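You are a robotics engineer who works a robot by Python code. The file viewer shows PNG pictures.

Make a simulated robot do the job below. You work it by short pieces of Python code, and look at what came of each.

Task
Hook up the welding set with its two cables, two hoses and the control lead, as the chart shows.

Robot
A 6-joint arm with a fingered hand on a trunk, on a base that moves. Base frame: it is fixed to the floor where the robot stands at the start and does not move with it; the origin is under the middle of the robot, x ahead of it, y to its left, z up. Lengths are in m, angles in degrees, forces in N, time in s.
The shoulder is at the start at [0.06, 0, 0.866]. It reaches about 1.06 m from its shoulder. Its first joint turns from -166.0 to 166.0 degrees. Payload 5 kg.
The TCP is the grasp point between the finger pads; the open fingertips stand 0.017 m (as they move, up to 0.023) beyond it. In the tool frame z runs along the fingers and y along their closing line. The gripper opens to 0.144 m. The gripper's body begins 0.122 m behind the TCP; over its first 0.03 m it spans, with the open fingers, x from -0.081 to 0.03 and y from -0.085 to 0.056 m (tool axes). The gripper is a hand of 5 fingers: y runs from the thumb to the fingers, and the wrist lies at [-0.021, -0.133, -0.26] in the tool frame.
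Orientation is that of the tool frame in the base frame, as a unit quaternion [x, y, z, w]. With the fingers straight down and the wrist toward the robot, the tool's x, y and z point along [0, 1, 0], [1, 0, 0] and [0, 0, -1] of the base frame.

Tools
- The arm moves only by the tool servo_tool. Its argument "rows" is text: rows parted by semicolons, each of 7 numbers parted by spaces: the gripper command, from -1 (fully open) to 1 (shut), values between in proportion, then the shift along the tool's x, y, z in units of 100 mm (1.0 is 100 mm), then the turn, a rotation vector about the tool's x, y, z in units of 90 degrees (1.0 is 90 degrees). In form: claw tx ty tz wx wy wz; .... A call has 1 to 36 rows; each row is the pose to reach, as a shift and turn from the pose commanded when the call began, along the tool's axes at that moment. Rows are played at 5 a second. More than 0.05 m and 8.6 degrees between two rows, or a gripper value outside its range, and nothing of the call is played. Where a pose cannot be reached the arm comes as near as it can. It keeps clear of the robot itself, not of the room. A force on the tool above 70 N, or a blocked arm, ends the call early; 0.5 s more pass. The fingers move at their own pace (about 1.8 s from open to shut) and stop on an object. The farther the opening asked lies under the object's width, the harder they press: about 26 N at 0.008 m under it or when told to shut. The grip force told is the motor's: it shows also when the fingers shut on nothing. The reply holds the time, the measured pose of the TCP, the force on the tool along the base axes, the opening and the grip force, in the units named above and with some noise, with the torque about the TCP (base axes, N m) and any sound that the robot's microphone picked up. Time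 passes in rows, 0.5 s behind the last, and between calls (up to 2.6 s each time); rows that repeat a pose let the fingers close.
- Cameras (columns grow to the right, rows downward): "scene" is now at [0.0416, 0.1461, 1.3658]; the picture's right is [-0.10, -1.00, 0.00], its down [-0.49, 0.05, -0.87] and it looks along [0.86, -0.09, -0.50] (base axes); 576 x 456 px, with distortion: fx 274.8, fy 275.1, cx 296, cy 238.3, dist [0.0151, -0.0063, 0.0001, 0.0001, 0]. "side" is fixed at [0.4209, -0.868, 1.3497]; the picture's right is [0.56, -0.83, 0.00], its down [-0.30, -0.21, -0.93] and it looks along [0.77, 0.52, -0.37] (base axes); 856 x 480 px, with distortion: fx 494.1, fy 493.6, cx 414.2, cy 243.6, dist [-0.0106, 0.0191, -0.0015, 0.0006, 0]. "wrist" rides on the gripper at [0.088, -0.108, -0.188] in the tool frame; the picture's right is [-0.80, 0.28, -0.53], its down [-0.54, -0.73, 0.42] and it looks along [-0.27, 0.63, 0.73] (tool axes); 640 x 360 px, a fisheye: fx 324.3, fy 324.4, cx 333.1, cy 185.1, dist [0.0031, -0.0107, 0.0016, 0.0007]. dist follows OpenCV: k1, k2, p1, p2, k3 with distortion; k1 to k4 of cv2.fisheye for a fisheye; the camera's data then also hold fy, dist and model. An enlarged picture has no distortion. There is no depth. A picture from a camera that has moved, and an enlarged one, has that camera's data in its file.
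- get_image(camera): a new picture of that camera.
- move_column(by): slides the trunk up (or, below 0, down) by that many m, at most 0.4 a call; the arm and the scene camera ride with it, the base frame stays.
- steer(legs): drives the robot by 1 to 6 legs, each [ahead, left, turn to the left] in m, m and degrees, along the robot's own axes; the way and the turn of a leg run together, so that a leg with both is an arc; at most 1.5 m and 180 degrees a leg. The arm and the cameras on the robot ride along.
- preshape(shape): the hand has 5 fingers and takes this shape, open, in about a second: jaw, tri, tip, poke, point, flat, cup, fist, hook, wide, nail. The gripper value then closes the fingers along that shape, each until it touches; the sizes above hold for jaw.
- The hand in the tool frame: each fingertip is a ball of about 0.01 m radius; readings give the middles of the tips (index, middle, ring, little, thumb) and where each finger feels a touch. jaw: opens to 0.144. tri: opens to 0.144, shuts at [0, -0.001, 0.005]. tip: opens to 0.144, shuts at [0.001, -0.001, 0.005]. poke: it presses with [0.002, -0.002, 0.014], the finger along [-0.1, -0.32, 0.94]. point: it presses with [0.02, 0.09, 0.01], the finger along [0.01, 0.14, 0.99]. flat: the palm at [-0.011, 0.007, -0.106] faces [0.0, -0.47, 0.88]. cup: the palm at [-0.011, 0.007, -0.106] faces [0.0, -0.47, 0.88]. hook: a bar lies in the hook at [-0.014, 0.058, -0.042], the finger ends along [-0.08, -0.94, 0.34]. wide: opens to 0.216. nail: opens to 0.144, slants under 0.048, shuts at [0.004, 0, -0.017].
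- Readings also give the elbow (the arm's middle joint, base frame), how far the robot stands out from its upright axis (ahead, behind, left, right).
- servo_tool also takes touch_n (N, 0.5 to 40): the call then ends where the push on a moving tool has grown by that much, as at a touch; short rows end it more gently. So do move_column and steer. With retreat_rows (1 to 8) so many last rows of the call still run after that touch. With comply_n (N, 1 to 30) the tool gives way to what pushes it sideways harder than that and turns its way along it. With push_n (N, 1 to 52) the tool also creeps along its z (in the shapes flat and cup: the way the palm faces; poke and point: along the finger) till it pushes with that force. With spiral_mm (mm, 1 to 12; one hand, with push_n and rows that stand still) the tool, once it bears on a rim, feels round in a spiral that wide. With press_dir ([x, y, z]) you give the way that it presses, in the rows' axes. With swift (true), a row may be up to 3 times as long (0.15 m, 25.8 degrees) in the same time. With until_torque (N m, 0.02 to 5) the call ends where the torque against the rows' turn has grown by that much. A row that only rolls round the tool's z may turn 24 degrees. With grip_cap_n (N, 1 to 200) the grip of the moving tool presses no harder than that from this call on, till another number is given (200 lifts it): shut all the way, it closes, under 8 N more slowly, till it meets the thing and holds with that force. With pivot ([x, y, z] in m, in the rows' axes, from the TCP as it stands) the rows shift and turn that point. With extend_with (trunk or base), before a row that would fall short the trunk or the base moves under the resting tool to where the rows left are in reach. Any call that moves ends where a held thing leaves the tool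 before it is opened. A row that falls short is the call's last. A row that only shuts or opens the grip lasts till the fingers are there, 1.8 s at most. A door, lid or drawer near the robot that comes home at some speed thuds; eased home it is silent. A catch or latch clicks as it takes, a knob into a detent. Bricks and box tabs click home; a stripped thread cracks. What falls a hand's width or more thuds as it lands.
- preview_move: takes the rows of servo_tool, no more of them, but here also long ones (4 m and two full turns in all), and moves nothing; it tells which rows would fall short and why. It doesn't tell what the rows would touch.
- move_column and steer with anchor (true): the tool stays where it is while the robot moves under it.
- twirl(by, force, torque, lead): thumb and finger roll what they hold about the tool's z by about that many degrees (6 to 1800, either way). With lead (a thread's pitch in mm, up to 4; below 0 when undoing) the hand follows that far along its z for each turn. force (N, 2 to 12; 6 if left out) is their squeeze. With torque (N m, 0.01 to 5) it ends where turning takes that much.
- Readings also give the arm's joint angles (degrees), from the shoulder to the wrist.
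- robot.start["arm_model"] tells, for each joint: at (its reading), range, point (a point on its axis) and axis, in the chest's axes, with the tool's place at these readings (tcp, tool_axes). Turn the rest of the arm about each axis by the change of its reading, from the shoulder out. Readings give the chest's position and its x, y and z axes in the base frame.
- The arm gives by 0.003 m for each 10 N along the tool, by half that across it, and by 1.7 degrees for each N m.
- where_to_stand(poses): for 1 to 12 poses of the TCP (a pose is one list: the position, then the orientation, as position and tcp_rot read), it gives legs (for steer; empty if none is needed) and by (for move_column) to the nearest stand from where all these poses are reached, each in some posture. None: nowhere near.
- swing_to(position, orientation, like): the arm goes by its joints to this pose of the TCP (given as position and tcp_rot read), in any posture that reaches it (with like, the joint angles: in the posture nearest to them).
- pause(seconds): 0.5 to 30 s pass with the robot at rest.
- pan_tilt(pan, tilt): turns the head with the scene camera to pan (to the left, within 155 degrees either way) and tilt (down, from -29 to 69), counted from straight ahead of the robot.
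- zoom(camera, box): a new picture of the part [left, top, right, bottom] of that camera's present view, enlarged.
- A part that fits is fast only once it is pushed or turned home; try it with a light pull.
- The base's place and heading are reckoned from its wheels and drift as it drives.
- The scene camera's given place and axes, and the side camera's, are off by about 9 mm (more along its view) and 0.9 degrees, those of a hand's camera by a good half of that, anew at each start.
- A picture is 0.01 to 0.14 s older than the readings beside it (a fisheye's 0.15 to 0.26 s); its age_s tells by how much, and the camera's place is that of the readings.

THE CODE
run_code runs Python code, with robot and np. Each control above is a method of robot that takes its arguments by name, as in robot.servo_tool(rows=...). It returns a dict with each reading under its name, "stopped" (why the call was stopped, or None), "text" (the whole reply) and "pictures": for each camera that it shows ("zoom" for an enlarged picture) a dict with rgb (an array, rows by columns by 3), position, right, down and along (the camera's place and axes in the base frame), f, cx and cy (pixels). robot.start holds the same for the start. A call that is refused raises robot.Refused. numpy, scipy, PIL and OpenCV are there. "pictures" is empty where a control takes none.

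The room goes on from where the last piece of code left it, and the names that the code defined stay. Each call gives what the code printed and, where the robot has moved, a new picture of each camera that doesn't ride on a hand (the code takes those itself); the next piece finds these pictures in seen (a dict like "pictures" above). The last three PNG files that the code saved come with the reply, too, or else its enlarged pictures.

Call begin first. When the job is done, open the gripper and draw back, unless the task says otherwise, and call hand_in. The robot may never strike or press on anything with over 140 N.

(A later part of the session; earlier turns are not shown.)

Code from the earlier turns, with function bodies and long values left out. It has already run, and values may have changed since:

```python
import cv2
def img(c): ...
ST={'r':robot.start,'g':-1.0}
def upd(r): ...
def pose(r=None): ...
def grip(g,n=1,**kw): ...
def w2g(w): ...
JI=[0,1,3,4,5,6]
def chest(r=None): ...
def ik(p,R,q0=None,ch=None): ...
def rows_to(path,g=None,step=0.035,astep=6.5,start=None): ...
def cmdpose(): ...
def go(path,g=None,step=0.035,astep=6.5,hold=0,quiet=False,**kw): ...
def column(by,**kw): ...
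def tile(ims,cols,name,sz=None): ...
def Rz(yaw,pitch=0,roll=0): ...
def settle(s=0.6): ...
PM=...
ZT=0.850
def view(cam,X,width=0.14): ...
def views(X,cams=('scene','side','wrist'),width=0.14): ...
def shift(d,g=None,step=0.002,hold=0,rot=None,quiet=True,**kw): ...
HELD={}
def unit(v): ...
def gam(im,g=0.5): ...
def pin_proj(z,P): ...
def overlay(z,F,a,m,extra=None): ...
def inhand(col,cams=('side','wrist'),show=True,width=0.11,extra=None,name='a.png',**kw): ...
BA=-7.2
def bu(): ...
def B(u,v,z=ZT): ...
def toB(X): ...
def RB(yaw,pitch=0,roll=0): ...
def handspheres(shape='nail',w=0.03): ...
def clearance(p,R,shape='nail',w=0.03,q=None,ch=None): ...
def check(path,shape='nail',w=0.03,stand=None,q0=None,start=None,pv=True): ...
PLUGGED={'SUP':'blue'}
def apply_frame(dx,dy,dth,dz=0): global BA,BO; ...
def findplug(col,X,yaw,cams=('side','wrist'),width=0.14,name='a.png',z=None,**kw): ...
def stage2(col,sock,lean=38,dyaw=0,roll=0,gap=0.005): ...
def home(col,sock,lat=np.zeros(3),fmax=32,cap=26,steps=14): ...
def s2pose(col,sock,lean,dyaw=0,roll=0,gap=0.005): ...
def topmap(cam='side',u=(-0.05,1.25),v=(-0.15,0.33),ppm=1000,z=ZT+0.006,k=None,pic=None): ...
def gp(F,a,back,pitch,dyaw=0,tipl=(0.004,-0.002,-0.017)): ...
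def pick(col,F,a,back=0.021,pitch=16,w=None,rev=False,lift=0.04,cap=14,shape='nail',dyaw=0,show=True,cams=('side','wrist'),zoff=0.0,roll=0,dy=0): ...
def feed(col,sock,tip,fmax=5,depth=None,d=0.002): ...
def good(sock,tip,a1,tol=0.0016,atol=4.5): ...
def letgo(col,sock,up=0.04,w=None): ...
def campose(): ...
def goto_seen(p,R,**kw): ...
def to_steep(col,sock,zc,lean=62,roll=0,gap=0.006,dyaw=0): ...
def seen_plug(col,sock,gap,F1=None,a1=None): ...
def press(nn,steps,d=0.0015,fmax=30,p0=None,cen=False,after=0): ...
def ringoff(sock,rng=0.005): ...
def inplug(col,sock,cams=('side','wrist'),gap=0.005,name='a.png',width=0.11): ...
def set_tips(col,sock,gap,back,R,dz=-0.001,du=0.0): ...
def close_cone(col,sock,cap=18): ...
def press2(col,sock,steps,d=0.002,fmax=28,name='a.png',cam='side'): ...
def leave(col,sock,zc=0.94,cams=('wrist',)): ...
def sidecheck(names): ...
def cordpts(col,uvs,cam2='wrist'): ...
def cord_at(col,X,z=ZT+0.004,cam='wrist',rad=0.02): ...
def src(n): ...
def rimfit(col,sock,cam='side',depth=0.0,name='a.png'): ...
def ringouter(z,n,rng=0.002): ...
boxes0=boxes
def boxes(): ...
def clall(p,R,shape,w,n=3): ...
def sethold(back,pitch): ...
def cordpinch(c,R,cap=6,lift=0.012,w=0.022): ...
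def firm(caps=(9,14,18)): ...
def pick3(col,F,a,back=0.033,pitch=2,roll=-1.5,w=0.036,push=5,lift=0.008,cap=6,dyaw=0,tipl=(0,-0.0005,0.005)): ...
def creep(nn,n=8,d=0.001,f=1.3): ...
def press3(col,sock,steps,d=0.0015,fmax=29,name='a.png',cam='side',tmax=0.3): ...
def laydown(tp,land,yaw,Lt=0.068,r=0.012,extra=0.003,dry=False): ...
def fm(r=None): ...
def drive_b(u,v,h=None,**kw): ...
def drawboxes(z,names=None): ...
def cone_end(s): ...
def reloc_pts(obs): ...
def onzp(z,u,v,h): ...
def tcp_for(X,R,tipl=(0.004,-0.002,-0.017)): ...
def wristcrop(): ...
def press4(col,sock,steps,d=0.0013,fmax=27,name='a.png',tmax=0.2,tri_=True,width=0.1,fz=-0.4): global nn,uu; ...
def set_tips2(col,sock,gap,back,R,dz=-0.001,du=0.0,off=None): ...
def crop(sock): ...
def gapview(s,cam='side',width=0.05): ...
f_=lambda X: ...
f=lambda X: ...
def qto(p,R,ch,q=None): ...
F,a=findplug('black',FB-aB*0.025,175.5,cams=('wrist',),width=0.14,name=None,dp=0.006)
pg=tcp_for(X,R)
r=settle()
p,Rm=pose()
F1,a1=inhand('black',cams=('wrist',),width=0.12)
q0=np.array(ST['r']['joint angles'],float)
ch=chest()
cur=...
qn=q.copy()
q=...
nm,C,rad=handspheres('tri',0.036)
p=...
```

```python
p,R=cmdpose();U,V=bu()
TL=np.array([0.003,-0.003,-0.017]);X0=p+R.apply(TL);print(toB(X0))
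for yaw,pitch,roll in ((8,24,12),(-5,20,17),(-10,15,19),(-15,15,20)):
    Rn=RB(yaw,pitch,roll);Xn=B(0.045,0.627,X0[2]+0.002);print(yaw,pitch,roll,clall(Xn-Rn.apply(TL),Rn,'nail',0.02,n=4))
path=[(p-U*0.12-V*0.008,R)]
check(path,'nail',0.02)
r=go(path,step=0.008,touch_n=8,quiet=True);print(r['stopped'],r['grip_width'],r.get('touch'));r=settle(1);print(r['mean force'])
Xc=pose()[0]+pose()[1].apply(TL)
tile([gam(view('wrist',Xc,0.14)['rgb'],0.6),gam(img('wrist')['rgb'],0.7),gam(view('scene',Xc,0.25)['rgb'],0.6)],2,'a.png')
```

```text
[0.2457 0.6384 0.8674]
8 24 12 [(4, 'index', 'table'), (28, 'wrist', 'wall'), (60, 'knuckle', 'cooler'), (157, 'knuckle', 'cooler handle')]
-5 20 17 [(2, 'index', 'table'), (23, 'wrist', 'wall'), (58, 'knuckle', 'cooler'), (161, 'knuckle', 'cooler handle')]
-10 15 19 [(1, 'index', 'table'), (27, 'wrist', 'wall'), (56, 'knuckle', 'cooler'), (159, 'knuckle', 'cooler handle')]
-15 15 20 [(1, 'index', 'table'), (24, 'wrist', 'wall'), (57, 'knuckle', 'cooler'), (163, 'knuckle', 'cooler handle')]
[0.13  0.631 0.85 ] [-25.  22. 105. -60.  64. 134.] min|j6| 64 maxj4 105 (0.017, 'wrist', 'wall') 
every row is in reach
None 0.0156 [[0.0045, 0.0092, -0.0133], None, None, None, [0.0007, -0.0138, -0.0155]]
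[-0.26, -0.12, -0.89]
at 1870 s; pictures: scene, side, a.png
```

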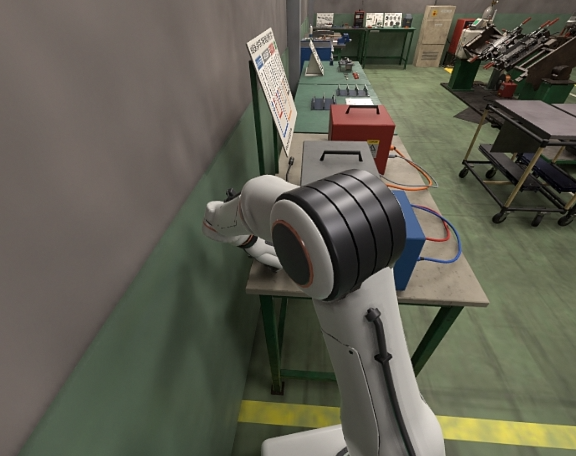

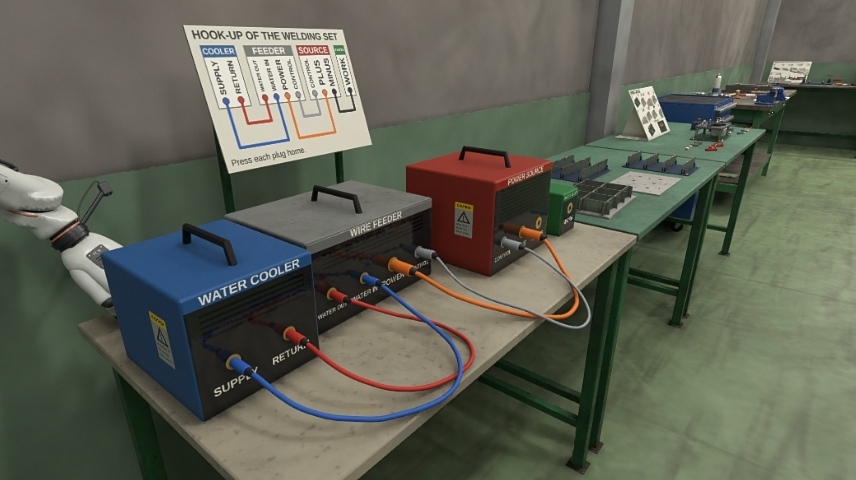

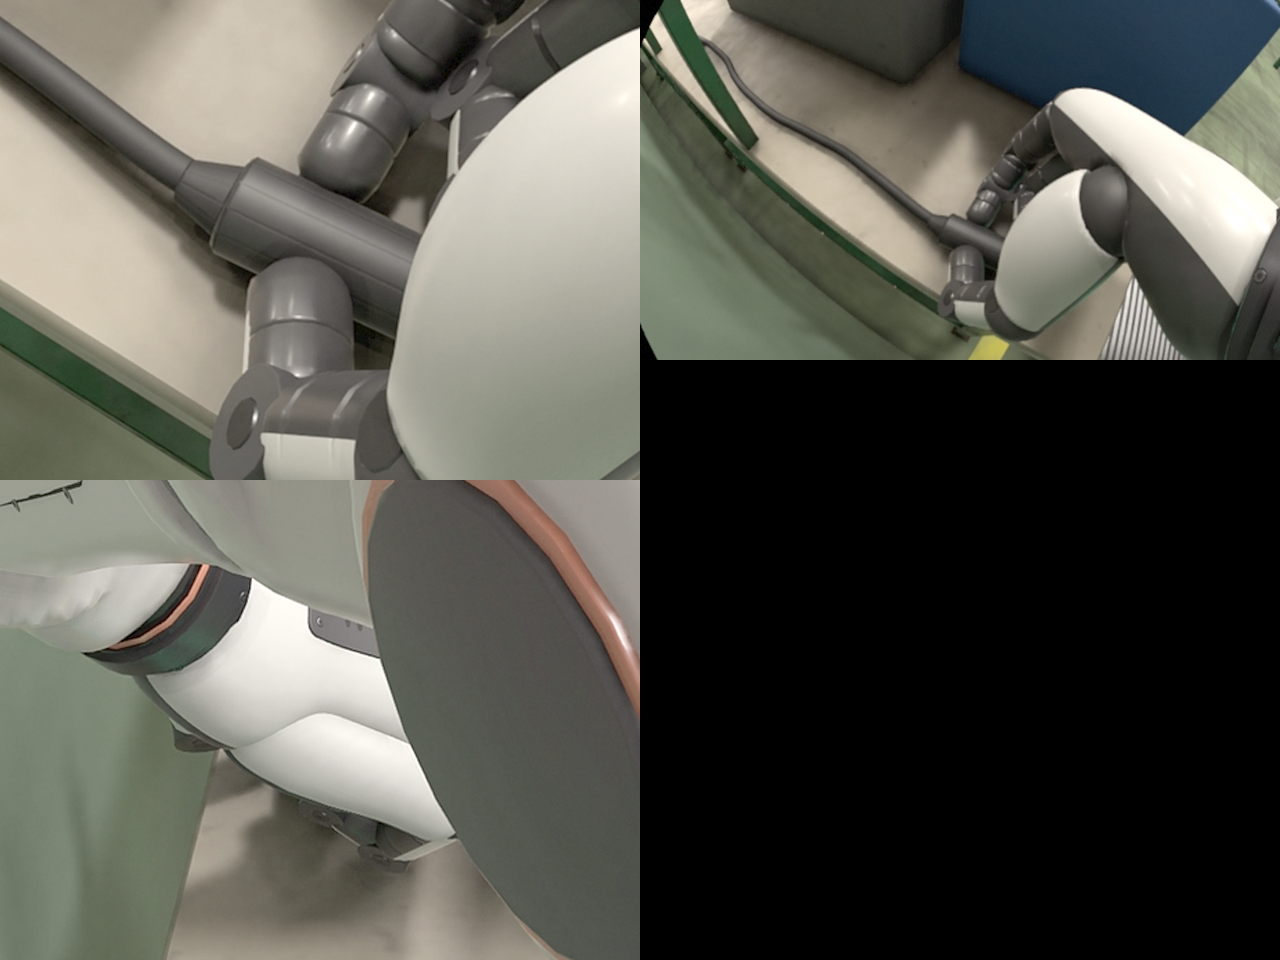

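```python
Rn=RB(-12,15,19.5);Xn=B(0.045,0.626,X0[2]+0.002)
path=[(Xn-Rn.apply(TL),Rn)]
check(path,'nail',0.02)
r=go(path,step=0.006,astep=1.5,touch_n=8,quiet=True);print(r['stopped'],r['grip_width'],r.get('touch'));r=settle(1);print(r['mean force'])
r=shift([0,0,-0.006],step=0.001,touch_n=1.5);print(r['stopped']);r=settle(0.5);print(r['mean force'],toB(pose()[0]+pose()[1].apply(TL)))
Xc=pose()[0]+pose()[1].apply(TL)
tile([gam(view('wrist',Xc,0.14)['rgb'],0.6),gam(img('wrist')['rgb'],0.7)],2,'a.png')
```

```text
[0.047 0.628 0.852] [-26.  17. 108. -46.  74. 136.] min|j6| 68 maxj4 108 (0.022, 'wrist', 'wall') 
every row is in reach
None 0.0161 [[0.0044, 0.0103, -0.0147], None, None, None, [0.0016, -0.0132, -0.016]]
[-0.03, 0.41, -0.65]
stopped in row 4: the force on the tool changed by as much as was asked; the commanded pose now lies on the row's line, as far along as the tool got
[0.15, -0.32, -0.08] [0.0439 0.6258 0.8692]
at 1877 s; pictures: scene, side, a.png
```

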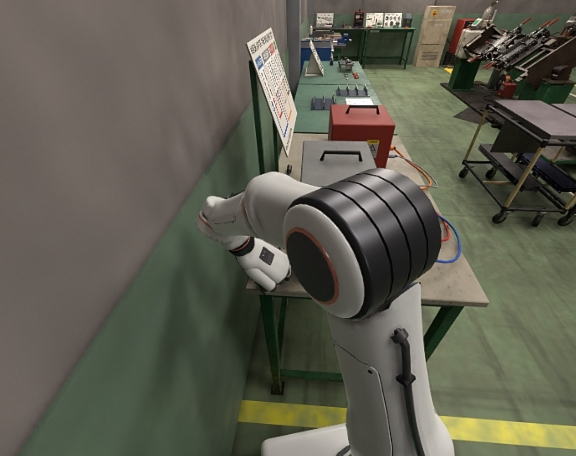

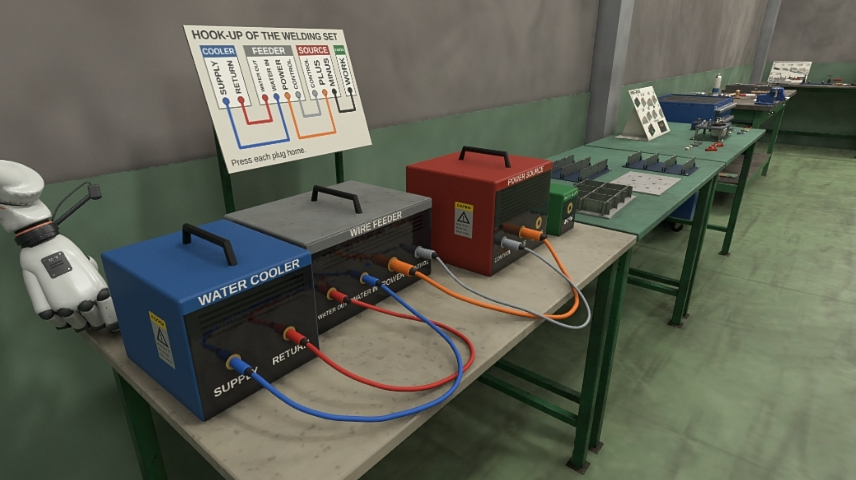

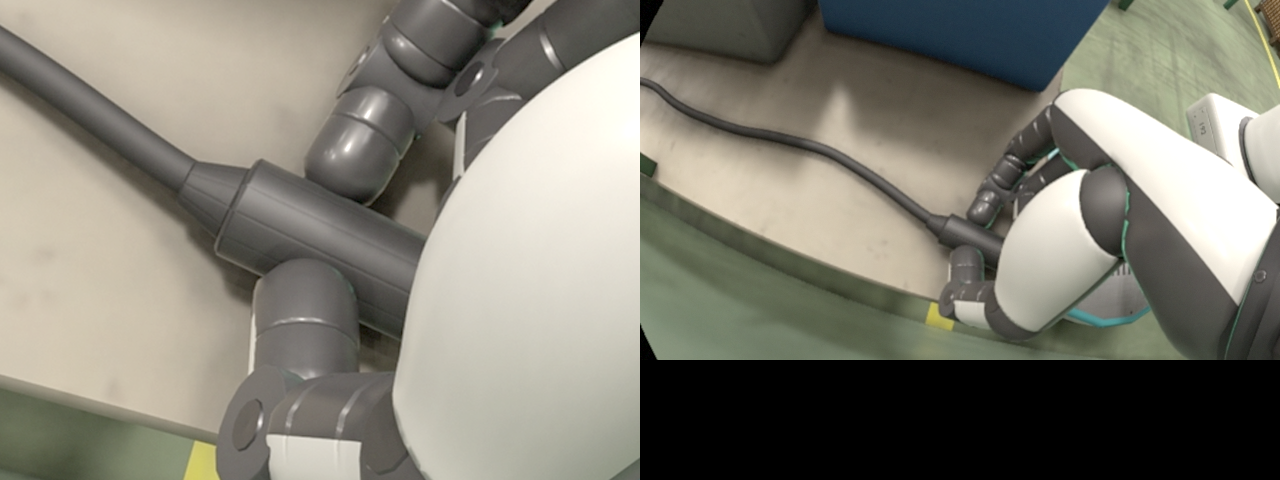

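```python
ST['cmd']=pose()
r=shift([0,0,0.002],g=w2g(0.032),step=0.001,hold=3,grip_cap_n=200);print(r['grip_width'],r['wrist_force'])
r=shift([0,0,0.05],step=0.006,touch_n=6);print(r['stopped'])
path=[(B(0.0,0.57,1.0),RB(10,15,15)),(B(0.0,0.56,1.13),RB(60,5,5)),(B(0.02,0.60,1.1),RB(120,3,2)),(B(0.04,0.62,1.0),RB(168,2,0))]
check(path,'nail',0.032)
r=go(path[:2],step=0.02,astep=5,quiet=True);print(r['stopped'])
upd(robot.preshape(shape='tri'));ST['g']=-1;ST['cmd']=None;grip(w2g(0.036),3,grip_cap_n=200);settle();ST['cmd']=pose()
r=go(path[2:],step=0.02,astep=5,quiet=True);print(r['stopped']);settle(1)
F,a=findplug('black',B(0.043,0.626,ZT),168,cams=('wrist','scene'),width=0.14,dp=0.007,da=9)
```

```text
0.0331 [-0.1, -0.1, 0.7]
None
[0.   0.57 1.  ] [-24.  -6. 114. -53.  86. 104.] min|j6| 82 maxj4 114 (0.011, 'index', 'cooler') 
[-0.    0.56  1.13] [-21. -13. 102. -53.  87.  44.] min|j6| 87 maxj4 113 (0.024, 'index', 'cooler') 
[0.02 0.6  1.1 ] [ -8. -12. 106.  -7.  60. -27.] min|j6| 60 maxj4 107 (0.1, 'camera', 'wall') 
[0.04 0.62 1.  ] [ -0.   6. 102.  19.  73. -99.] min|j6| 60 maxj4 107 (0.059, 'thumb', 'cooler') 
every row is in reach
None
None
black [0.0162 0.6311 0.8627] yaw 176.6 pitch 0.5 (array([0.36, 0.39]), array([1.5, 2.1]))
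at 1896 s; pictures: scene, side, a.png
```

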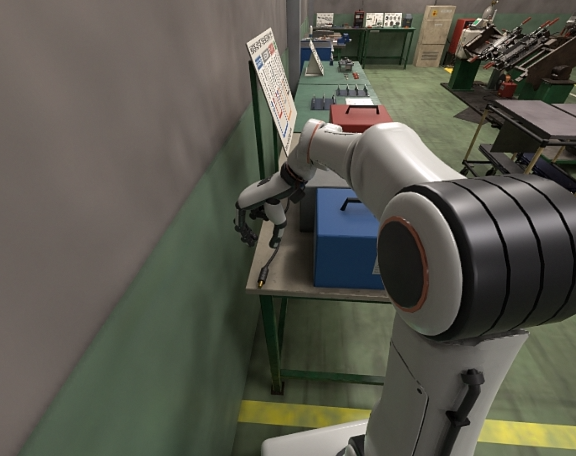

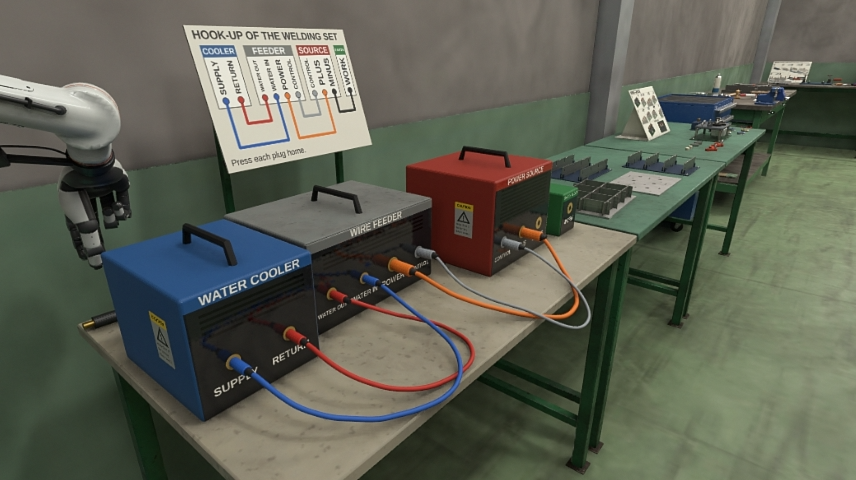

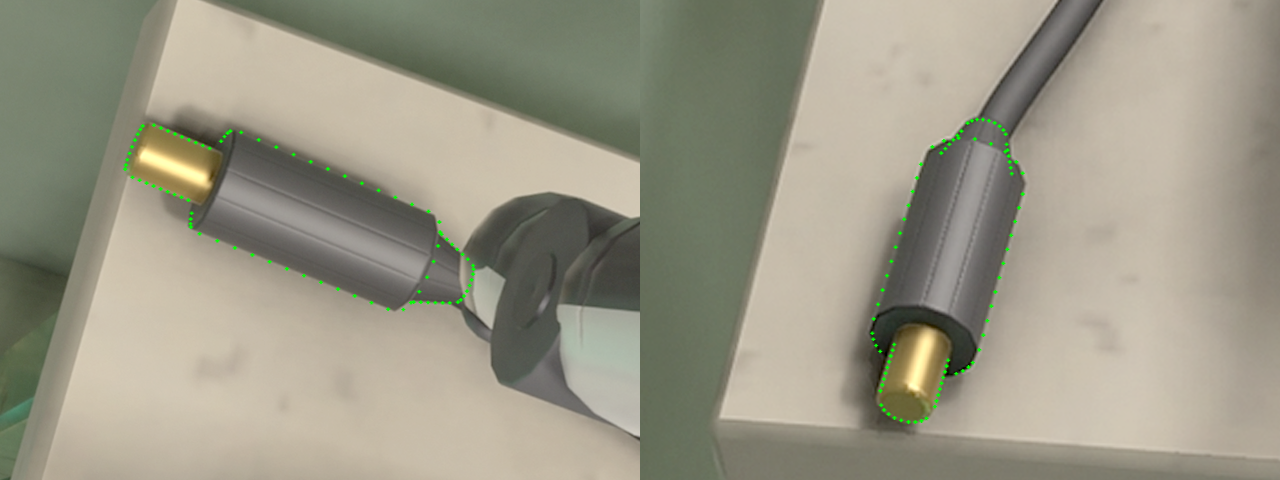

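```python
ah=unit([a[0],a[1],0]);R=Rz(np.degrees(np.arctan2(a[1],a[0]))-4,2,0);X=F-ah*0.0335;X[2]=ZT+0.0125;pg=X-R.apply([0,-0.0005,0.005])
r=go((pg+[0,0,0.035],R),step=0.008,astep=2,touch_n=5,quiet=True);print(r['stopped']);settle(1)
W=pose()[0]+pose()[1].apply([-0.021,-0.133,-0.26])
F,a=findplug('black',F-a*0.025,176,cams=('wrist',),width=0.12,name=None,dp=0.003,da=4)
zq=view('wrist',F-a*0.025,0.12)
tile([gam(view('side',W-[0,0,0.05],0.45)['rgb'],0.7),gam(view('scene',W-[0,0,0.08],0.45)['rgb'],0.7),overlay(zq,F,a,PM['cable'])],2,'a.png')
```

```text
None
black [0.0167 0.6307 0.8619] yaw 177.5 pitch 2.0 (array([0.38]), array([], dtype=float64))
at 1901 s; pictures: scene, side, a.png
```

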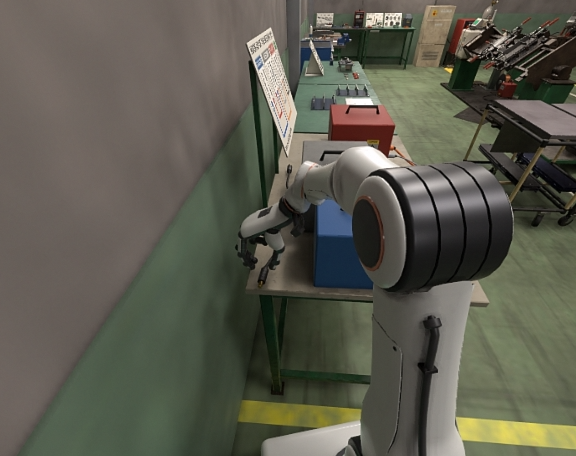

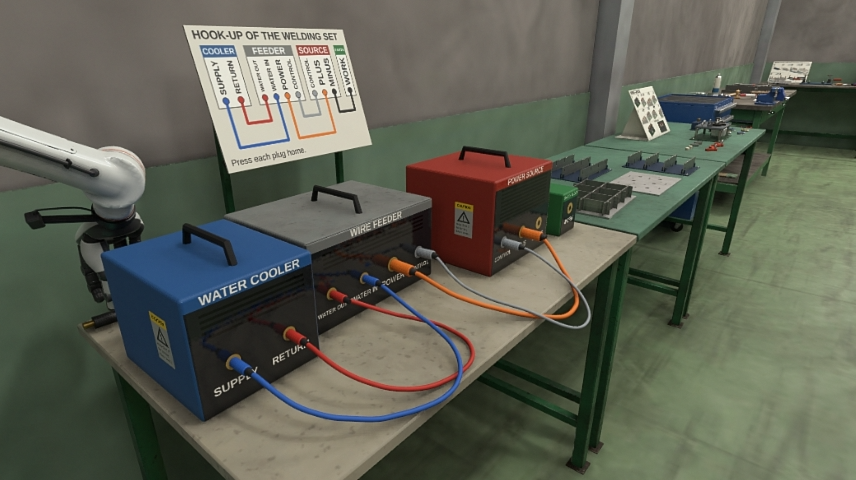

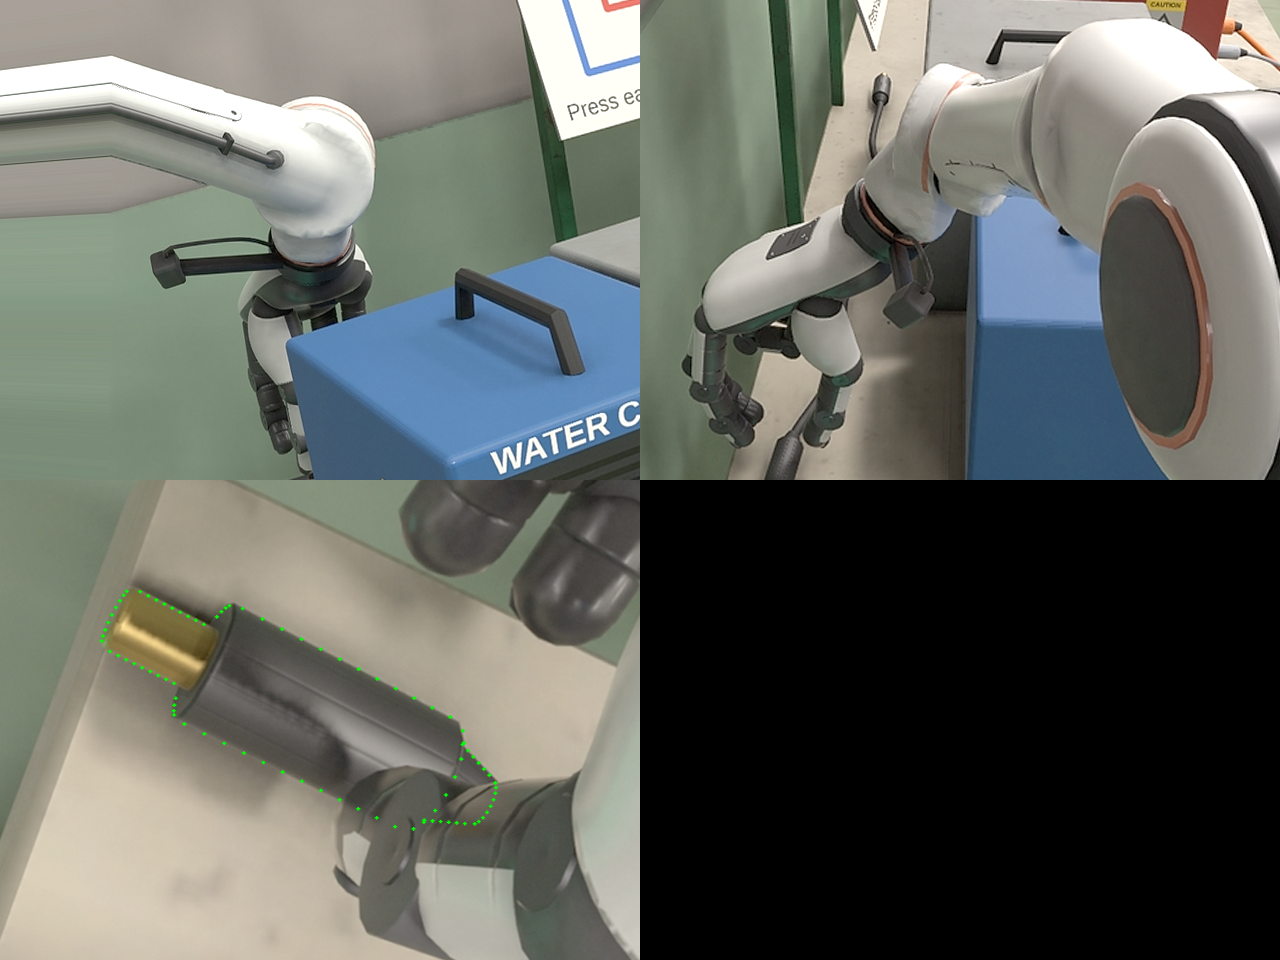

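```python
ok=pick3('black',F,a,back=0.0335,pitch=2.5,roll=-1,w=0.036,push=6,lift=0.006,cap=6,dyaw=-3)
print(ok)
if ok:
    firm((10,16,22))
    F1,a1=inhand('black',cams=('wrist','scene'),show=False)
    tile(HELD['ims']+[HELD['i0']],2,'a.png')
```

```text
err [-1.2502 -0.6106 -0.7032] [ 0.18 -0.01  0.27]
down to 0.2 mm [-0.29, -0.33, 0.37] None
shut 0.0195 5.7 [[0.0118, 0.009, 0.0058], [-0.0144, 0.0116, 0.0081], None, None, [0.0021, -0.0172, 0.008]] [[0.0118, 0.0171, 0.0053], [-0.0111, 0.0195, 0.005], [-0.0343, -0.008, -0.0928], [-0.0519, -0.0087, -0.0995], [0.0, -0.0222, 0.0045]] [0.0, 0.0, 6.0] -0.2031982063003257
lifted 0.0192 5.6 [-0.27, -0.24, -1.01] [[0.012, 0.0101, 0.0063], [-0.013, 0.011, 0.0049], None, None, [0.0004, -0.0139, 0.0032]]
True
10 0.0182 9.7 [[0.0124, 0.0098, 0.0057], [-0.0117, 0.0106, 0.0051], None, None, [0.0003, -0.0138, 0.0036]]
16 0.0175 16.4 [[0.0124, 0.01, 0.0056], [-0.0132, 0.0107, 0.0053], None, None, [0.0013, -0.0126, 0.0042]]
22 0.0171 22.3 [[0.0138, 0.0099, 0.0058], [-0.0121, 0.0111, 0.0048], None, None, [0.0006, -0.0132, 0.0037]]
in hand [ 0.032  -0.0008  0.0066] [ 0.9968 -0.067   0.043 ] world [0.7239 0.1602 0.8638] yaw 175.3 pitch 0.1 (array([0.38, 0.29]), array([2.5, 1.8]))
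at 1916 s; pictures: scene, side, a.png
```

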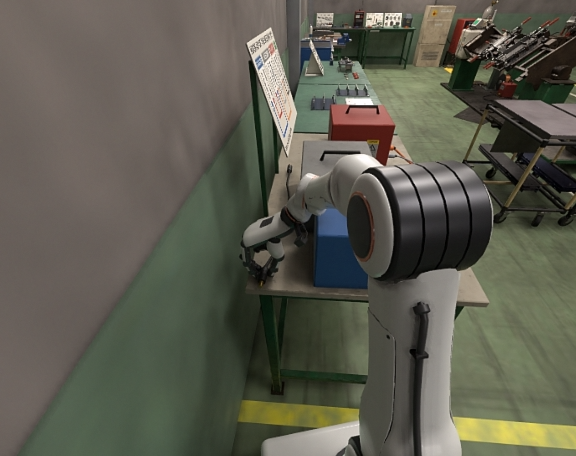

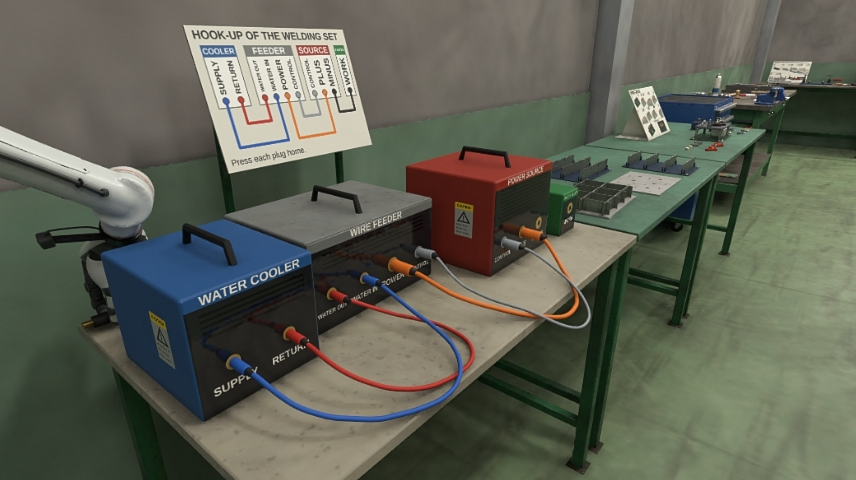

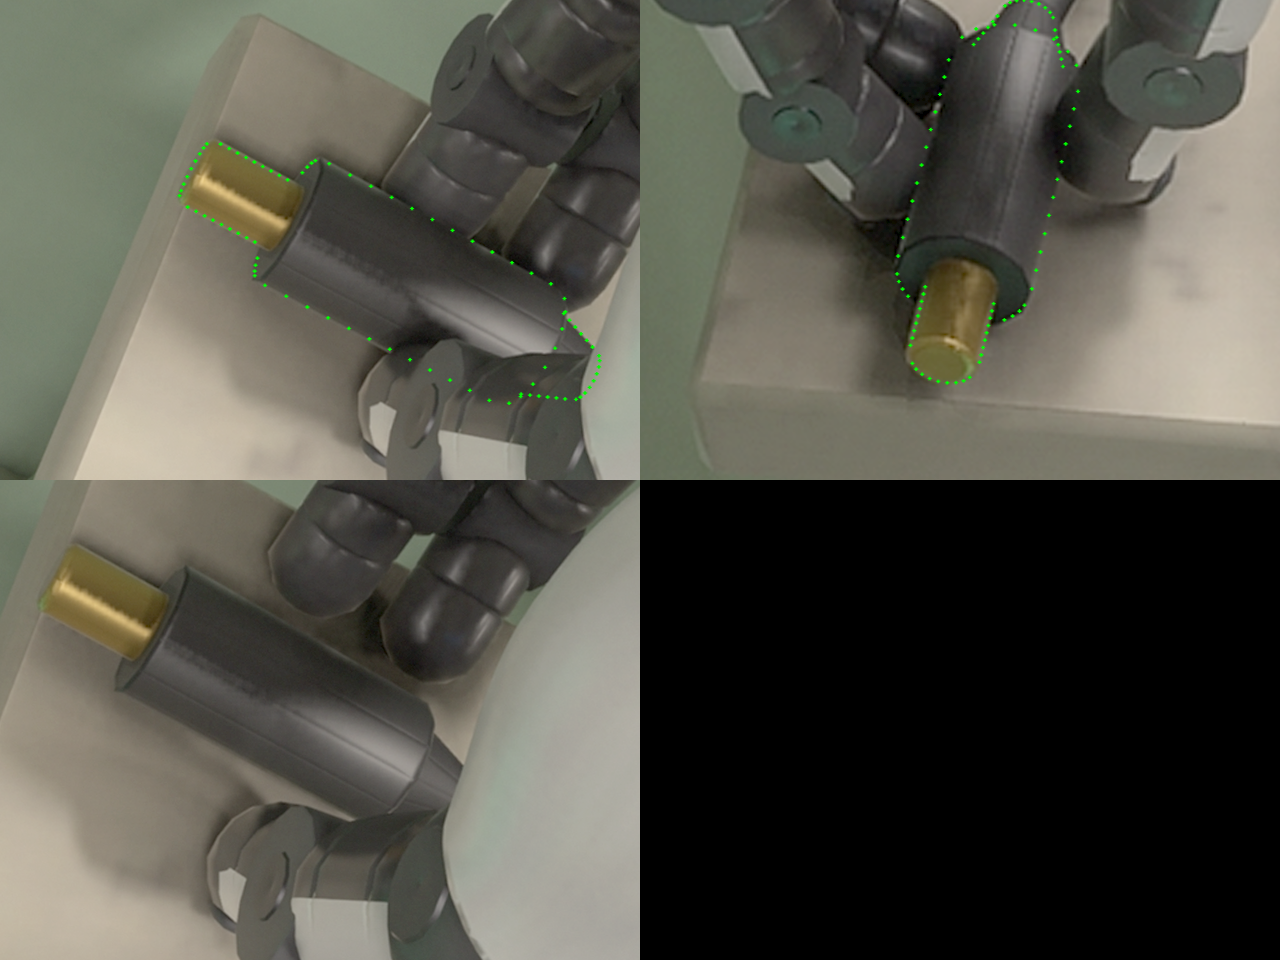

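```python
HB0=(HELD['F'].copy(),HELD['a'].copy())
path=[(B(0.04,0.63,0.96),RB(168,4)),(B(0.02,0.585,1.15),RB(140,25))]
check(path,'tri',0.024)
r=go(path,step=0.012,astep=3,touch_n=8,quiet=True);print(r['stopped'],r['grip_width'],r.get('touch'));r=settle();print(r['mean force'])
if not r['stopped']:
    column(round(1.178-chest()[0][2],3),touch_n=8);r=settle();ST['cmd']=pose();print(toB(pose()[0]),r['mean force'],r['grip_width'])
path=[(B(0.04,0.59,1.44),RB(120,55)),(B(0.07,0.59,1.53),RB(100,78)),(B(0.09,0.585,1.62),RB(85,82)),(B(0.05,0.55,1.86),RB(72,84))]
check(path,'tri',0.024)
tile([gam(img('wrist')['rgb'],0.7)],1,'a.png')
```

```text
[0.04 0.63 0.96] [  -1.   10.  103.   22.   69. -100.] min|j6| 65 maxj4 106 (0.005, 'wrist', 'cooler handle') 
[0.02  0.585 1.15 ] [ 10.   1.  91.  15.  94. -71.] min|j6| 73 maxj4 102 (0.063, 'thumb', 'cooler') 
every row is in reach
None 0.0167 [[0.0117, 0.0092, 0.0066], [-0.0122, 0.0113, 0.0051], None, None, [-0.0002, -0.0131, 0.0042]]
[0.39, 0.11, -1.41]
[0.2113, -0.0877, 1.177] None
[0.0216 0.5843 1.3291] [0.19, 0.03, -1.53] 0.0167
[0.04 0.59 1.44] [ 19.   2.  87.  32. 100. -50.] min|j6| 97 maxj4 88 (0.176, 'index', 'wall') 
[0.07 0.59 1.53] [ 22.  -6.  98.  56.  83. -29.] min|j6| 83 maxj4 98 (0.18, 'index', 'wall') 
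[0.09  0.585 1.62 ] [ 19. -13.  94.  58.  64.  -6.] min|j6| 64 maxj4 97 (0.19, 'index', 'wall') 
[0.05 0.55 1.86] [19. -2. 44. 25. 75. 37.] min|j6| 64 maxj4 90 (0.2, 'thumb', 'wall') 
every row is in reach
at 1941 s; pictures: scene, side, a.png
```

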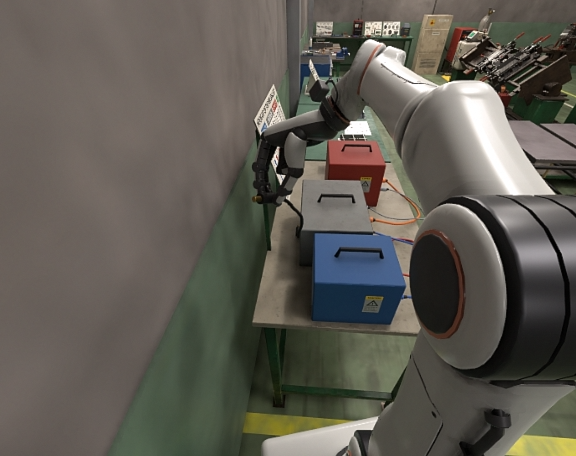

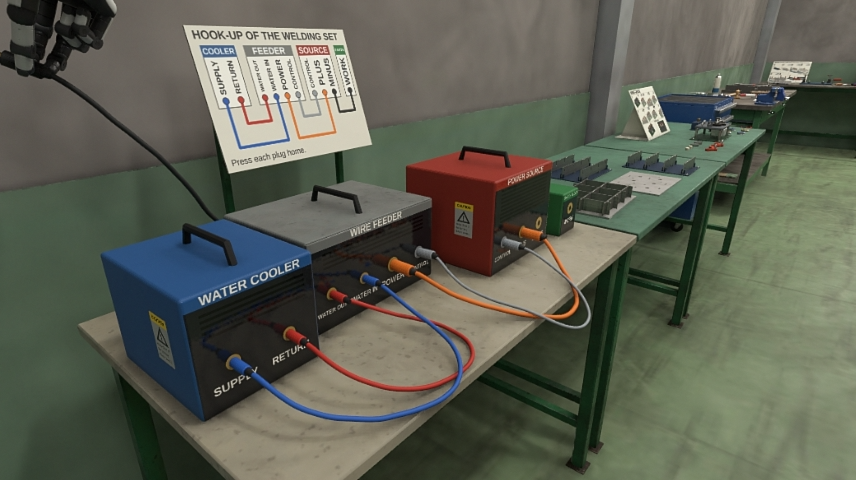

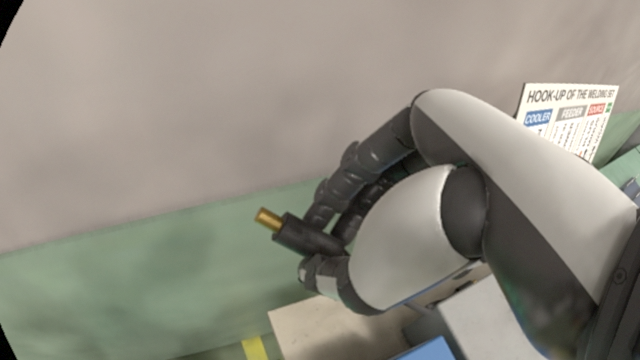

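```python
ims=[]
for wp in path[:3]:
    r=go(wp,step=0.012,astep=3,touch_n=7,quiet=True);r2=settle(0.6);print(r['stopped'],r['grip_width'],r2['mean force'])
    ims.append(gam(view('scene',B(0.2,0.58,1.05),0.7)['rgb'],0.7))
    if r['stopped']: break
tile(ims,3,'a.png')
```

```text
None 0.0167 [0.03, -0.41, -1.72]
None 0.0167 [-0.05, -0.1, -1.7]
None 0.0169 [-0.05, -0.31, -2.32]
at 1956 s; pictures: scene, side, a.png
```

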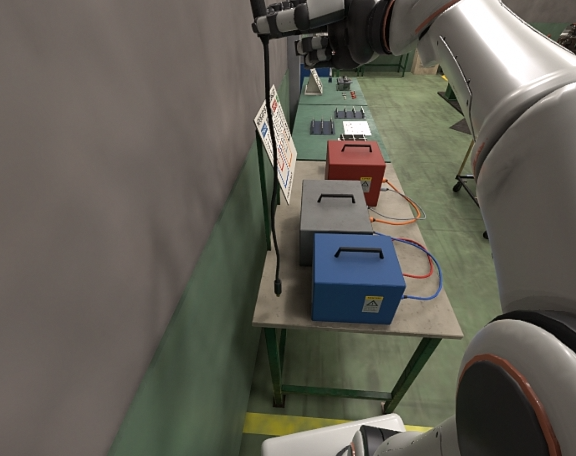

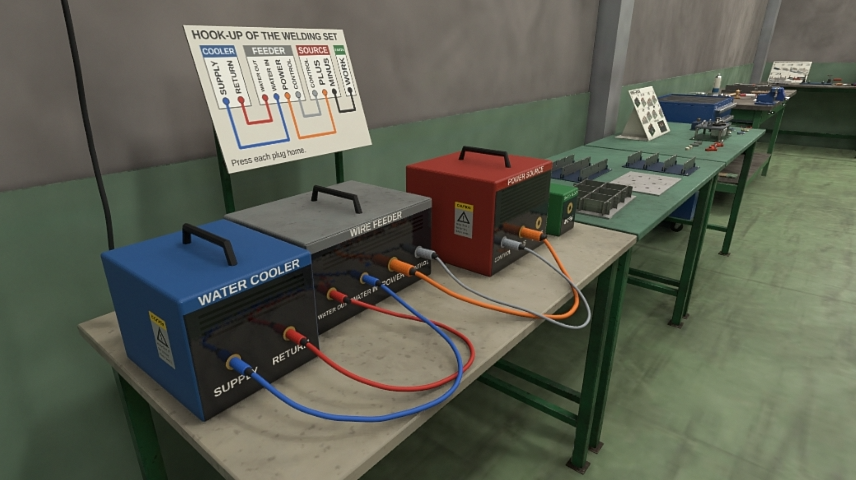

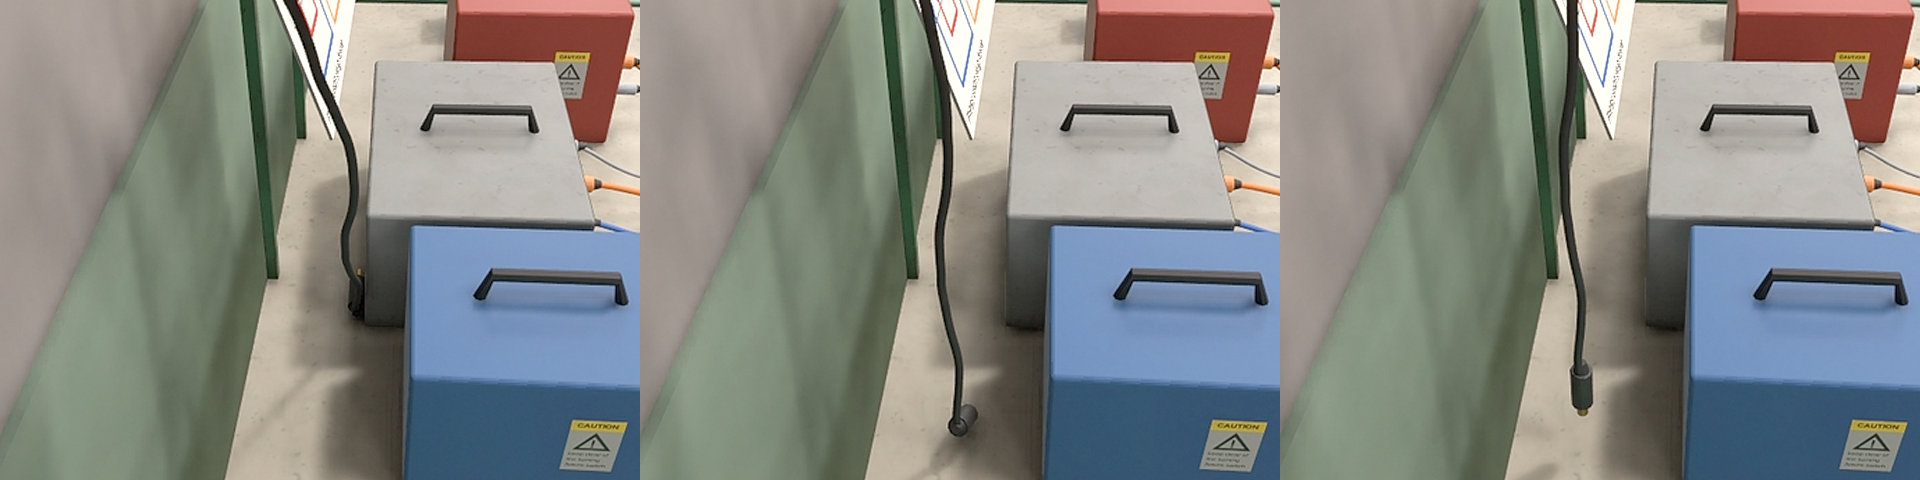

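```python
r=go(path[3],step=0.012,astep=3,touch_n=7,quiet=True);r2=settle(2);print(r['stopped'],r['grip_width'],r2['mean force'],toB(pose()[0]))
zs=views(B(0.05,0.56,1.19),('side','scene'),0.3)
for z in zs:
    im=np.ascontiguousarray(gam(z['rgb'],0.7)).copy()
    for h in (1.10,1.15,1.20):
        u=pin_proj(z,B(0.05,0.56,h));cv2.circle(im,(int(u[0]),int(u[1])),3,(255,255,0),-1)
    z['im']=im
tile([z['im'] for z in zs],2,'a.png')
```

```text
None 0.0169 [0.14, -0.07, -2.29] [0.0512 0.548  1.8606]
at 1971 s; pictures: scene, side, a.png
```

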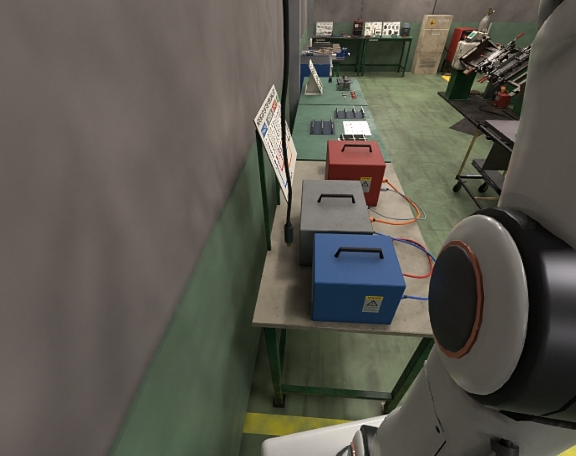

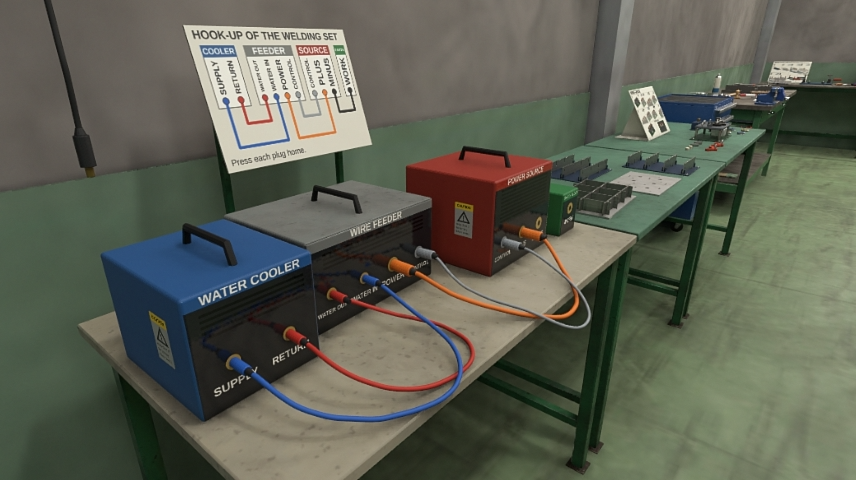

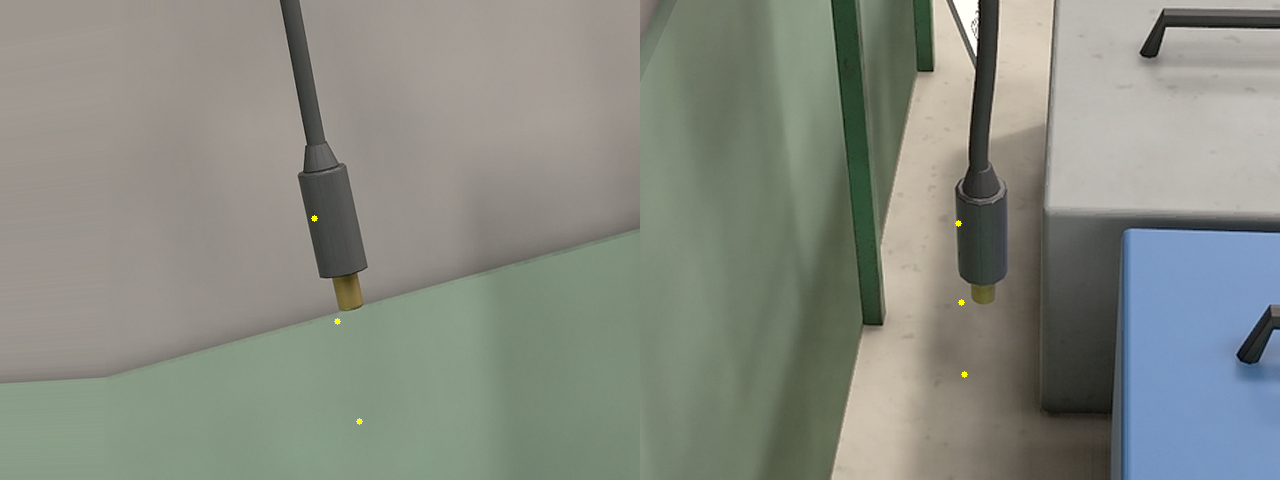

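```python
r=drive_b(-0.5,-0.47,touch_n=8);print(r['stopped'],r['grip_width'])
if not r['stopped']:
    r=drive_b(-0.45,-0.52,85,touch_n=8);print(r['stopped'],r['grip_width'])
if not r['stopped']:
    r=drive_b(0.1,-0.55,touch_n=8);print(r['stopped'],r['grip_width'])
    apply_frame(0.035,-0.071,np.radians(-2.4))
    X,Y,H=ST['r']['robot x, y, heading'];print(toB([X,Y,0])[:2],H-BA)
    upd(robot.pan_tilt(pan=-15,tilt=42));settle(1)
    z1=view('scene',B(0.55,0.25,0.92),1.3)
    im=drawboxes(z1)
    for s in PLUGGED:
        u=pin_proj(z1,cone_end(s));cv2.circle(im,(int(u[0]),int(u[1])),2,(0,255,0),-1)
    tile([im],1,'a.png')
```

```text
[0.1536, -0.9081, 11.8] None
at [-0.492 -0.468] 15.0 hand [ 0.037 -0.263  1.861]
None 0.0163
[0.1922, -0.9608, 79.4] None
at [-0.451 -0.519] 82.6 hand [-0.441  0.048  1.861]
None 0.0176
[0.7652, -1.0317, 79.3] None
at [ 0.125 -0.557] 82.5 hand [0.134 0.014 1.86 ]
None 0.0171
[ 0.1153 -0.509 ] 84.9455180725954
at 2015 s; pictures: scene, side, a.png
```

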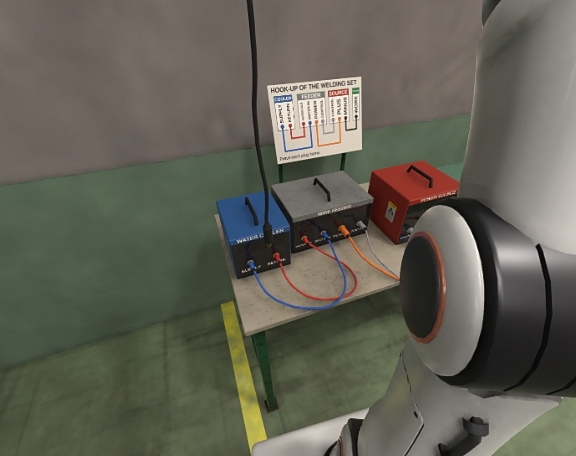

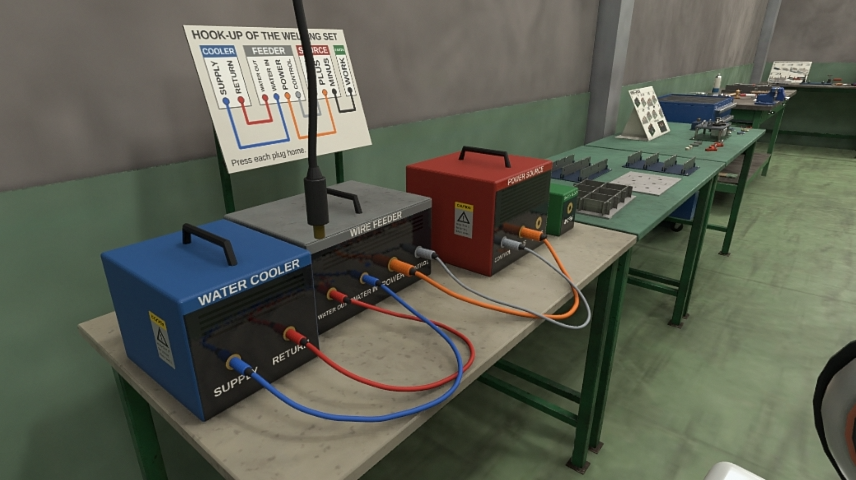

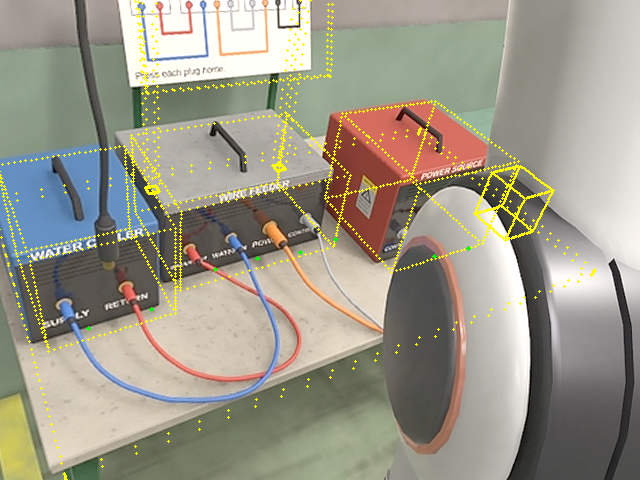

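```python
x=reloc_pts([(z1,cone_end(s),np.array(uv,float),1) for s,uv in (('SUP',(68,316)),('RET',(131,297)),('WOUT',(196,258)),('WIN',(238,247)),('POW',(281,243)),('CF',(316,229)))])
apply_frame(*x)
X,Y,H=ST['r']['robot x, y, heading'];print(toB([X,Y,0])[:2],H-BA)
r=drive_b(0.66,-0.59,86,touch_n=8);print(r['stopped'],r['grip_width'])
upd(robot.pan_tilt(pan=-100,tilt=50));settle(0.5);i1=gam(img('scene')['rgb'],0.7)
upd(robot.pan_tilt(pan=-20,tilt=42));settle(0.5);i2=gam(img('scene')['rgb'],0.7)
tile([i1,i2],2,'b.png')
tile([topmap('side',u=(0.7,1.7),v=(-0.15,0.45),ppm=900,z=ZT)],1,'a.png')
```

```text
[-17.2  44.1] 0.48 [ 0.4 -1.3  0.2  1.1 -0.3  0.9  0.1  0.6  0.3 -2.3 -0.9  1.6]
[ 0.1305 -0.5473] 84.46936031364328
[1.3002, -1.125, 80.4] None
at [ 0.672 -0.592] 85.6 hand [ 0.65  -0.021  1.861]
None 0.0172
at 2032 s; pictures: scene, side, b.png, a.png
```

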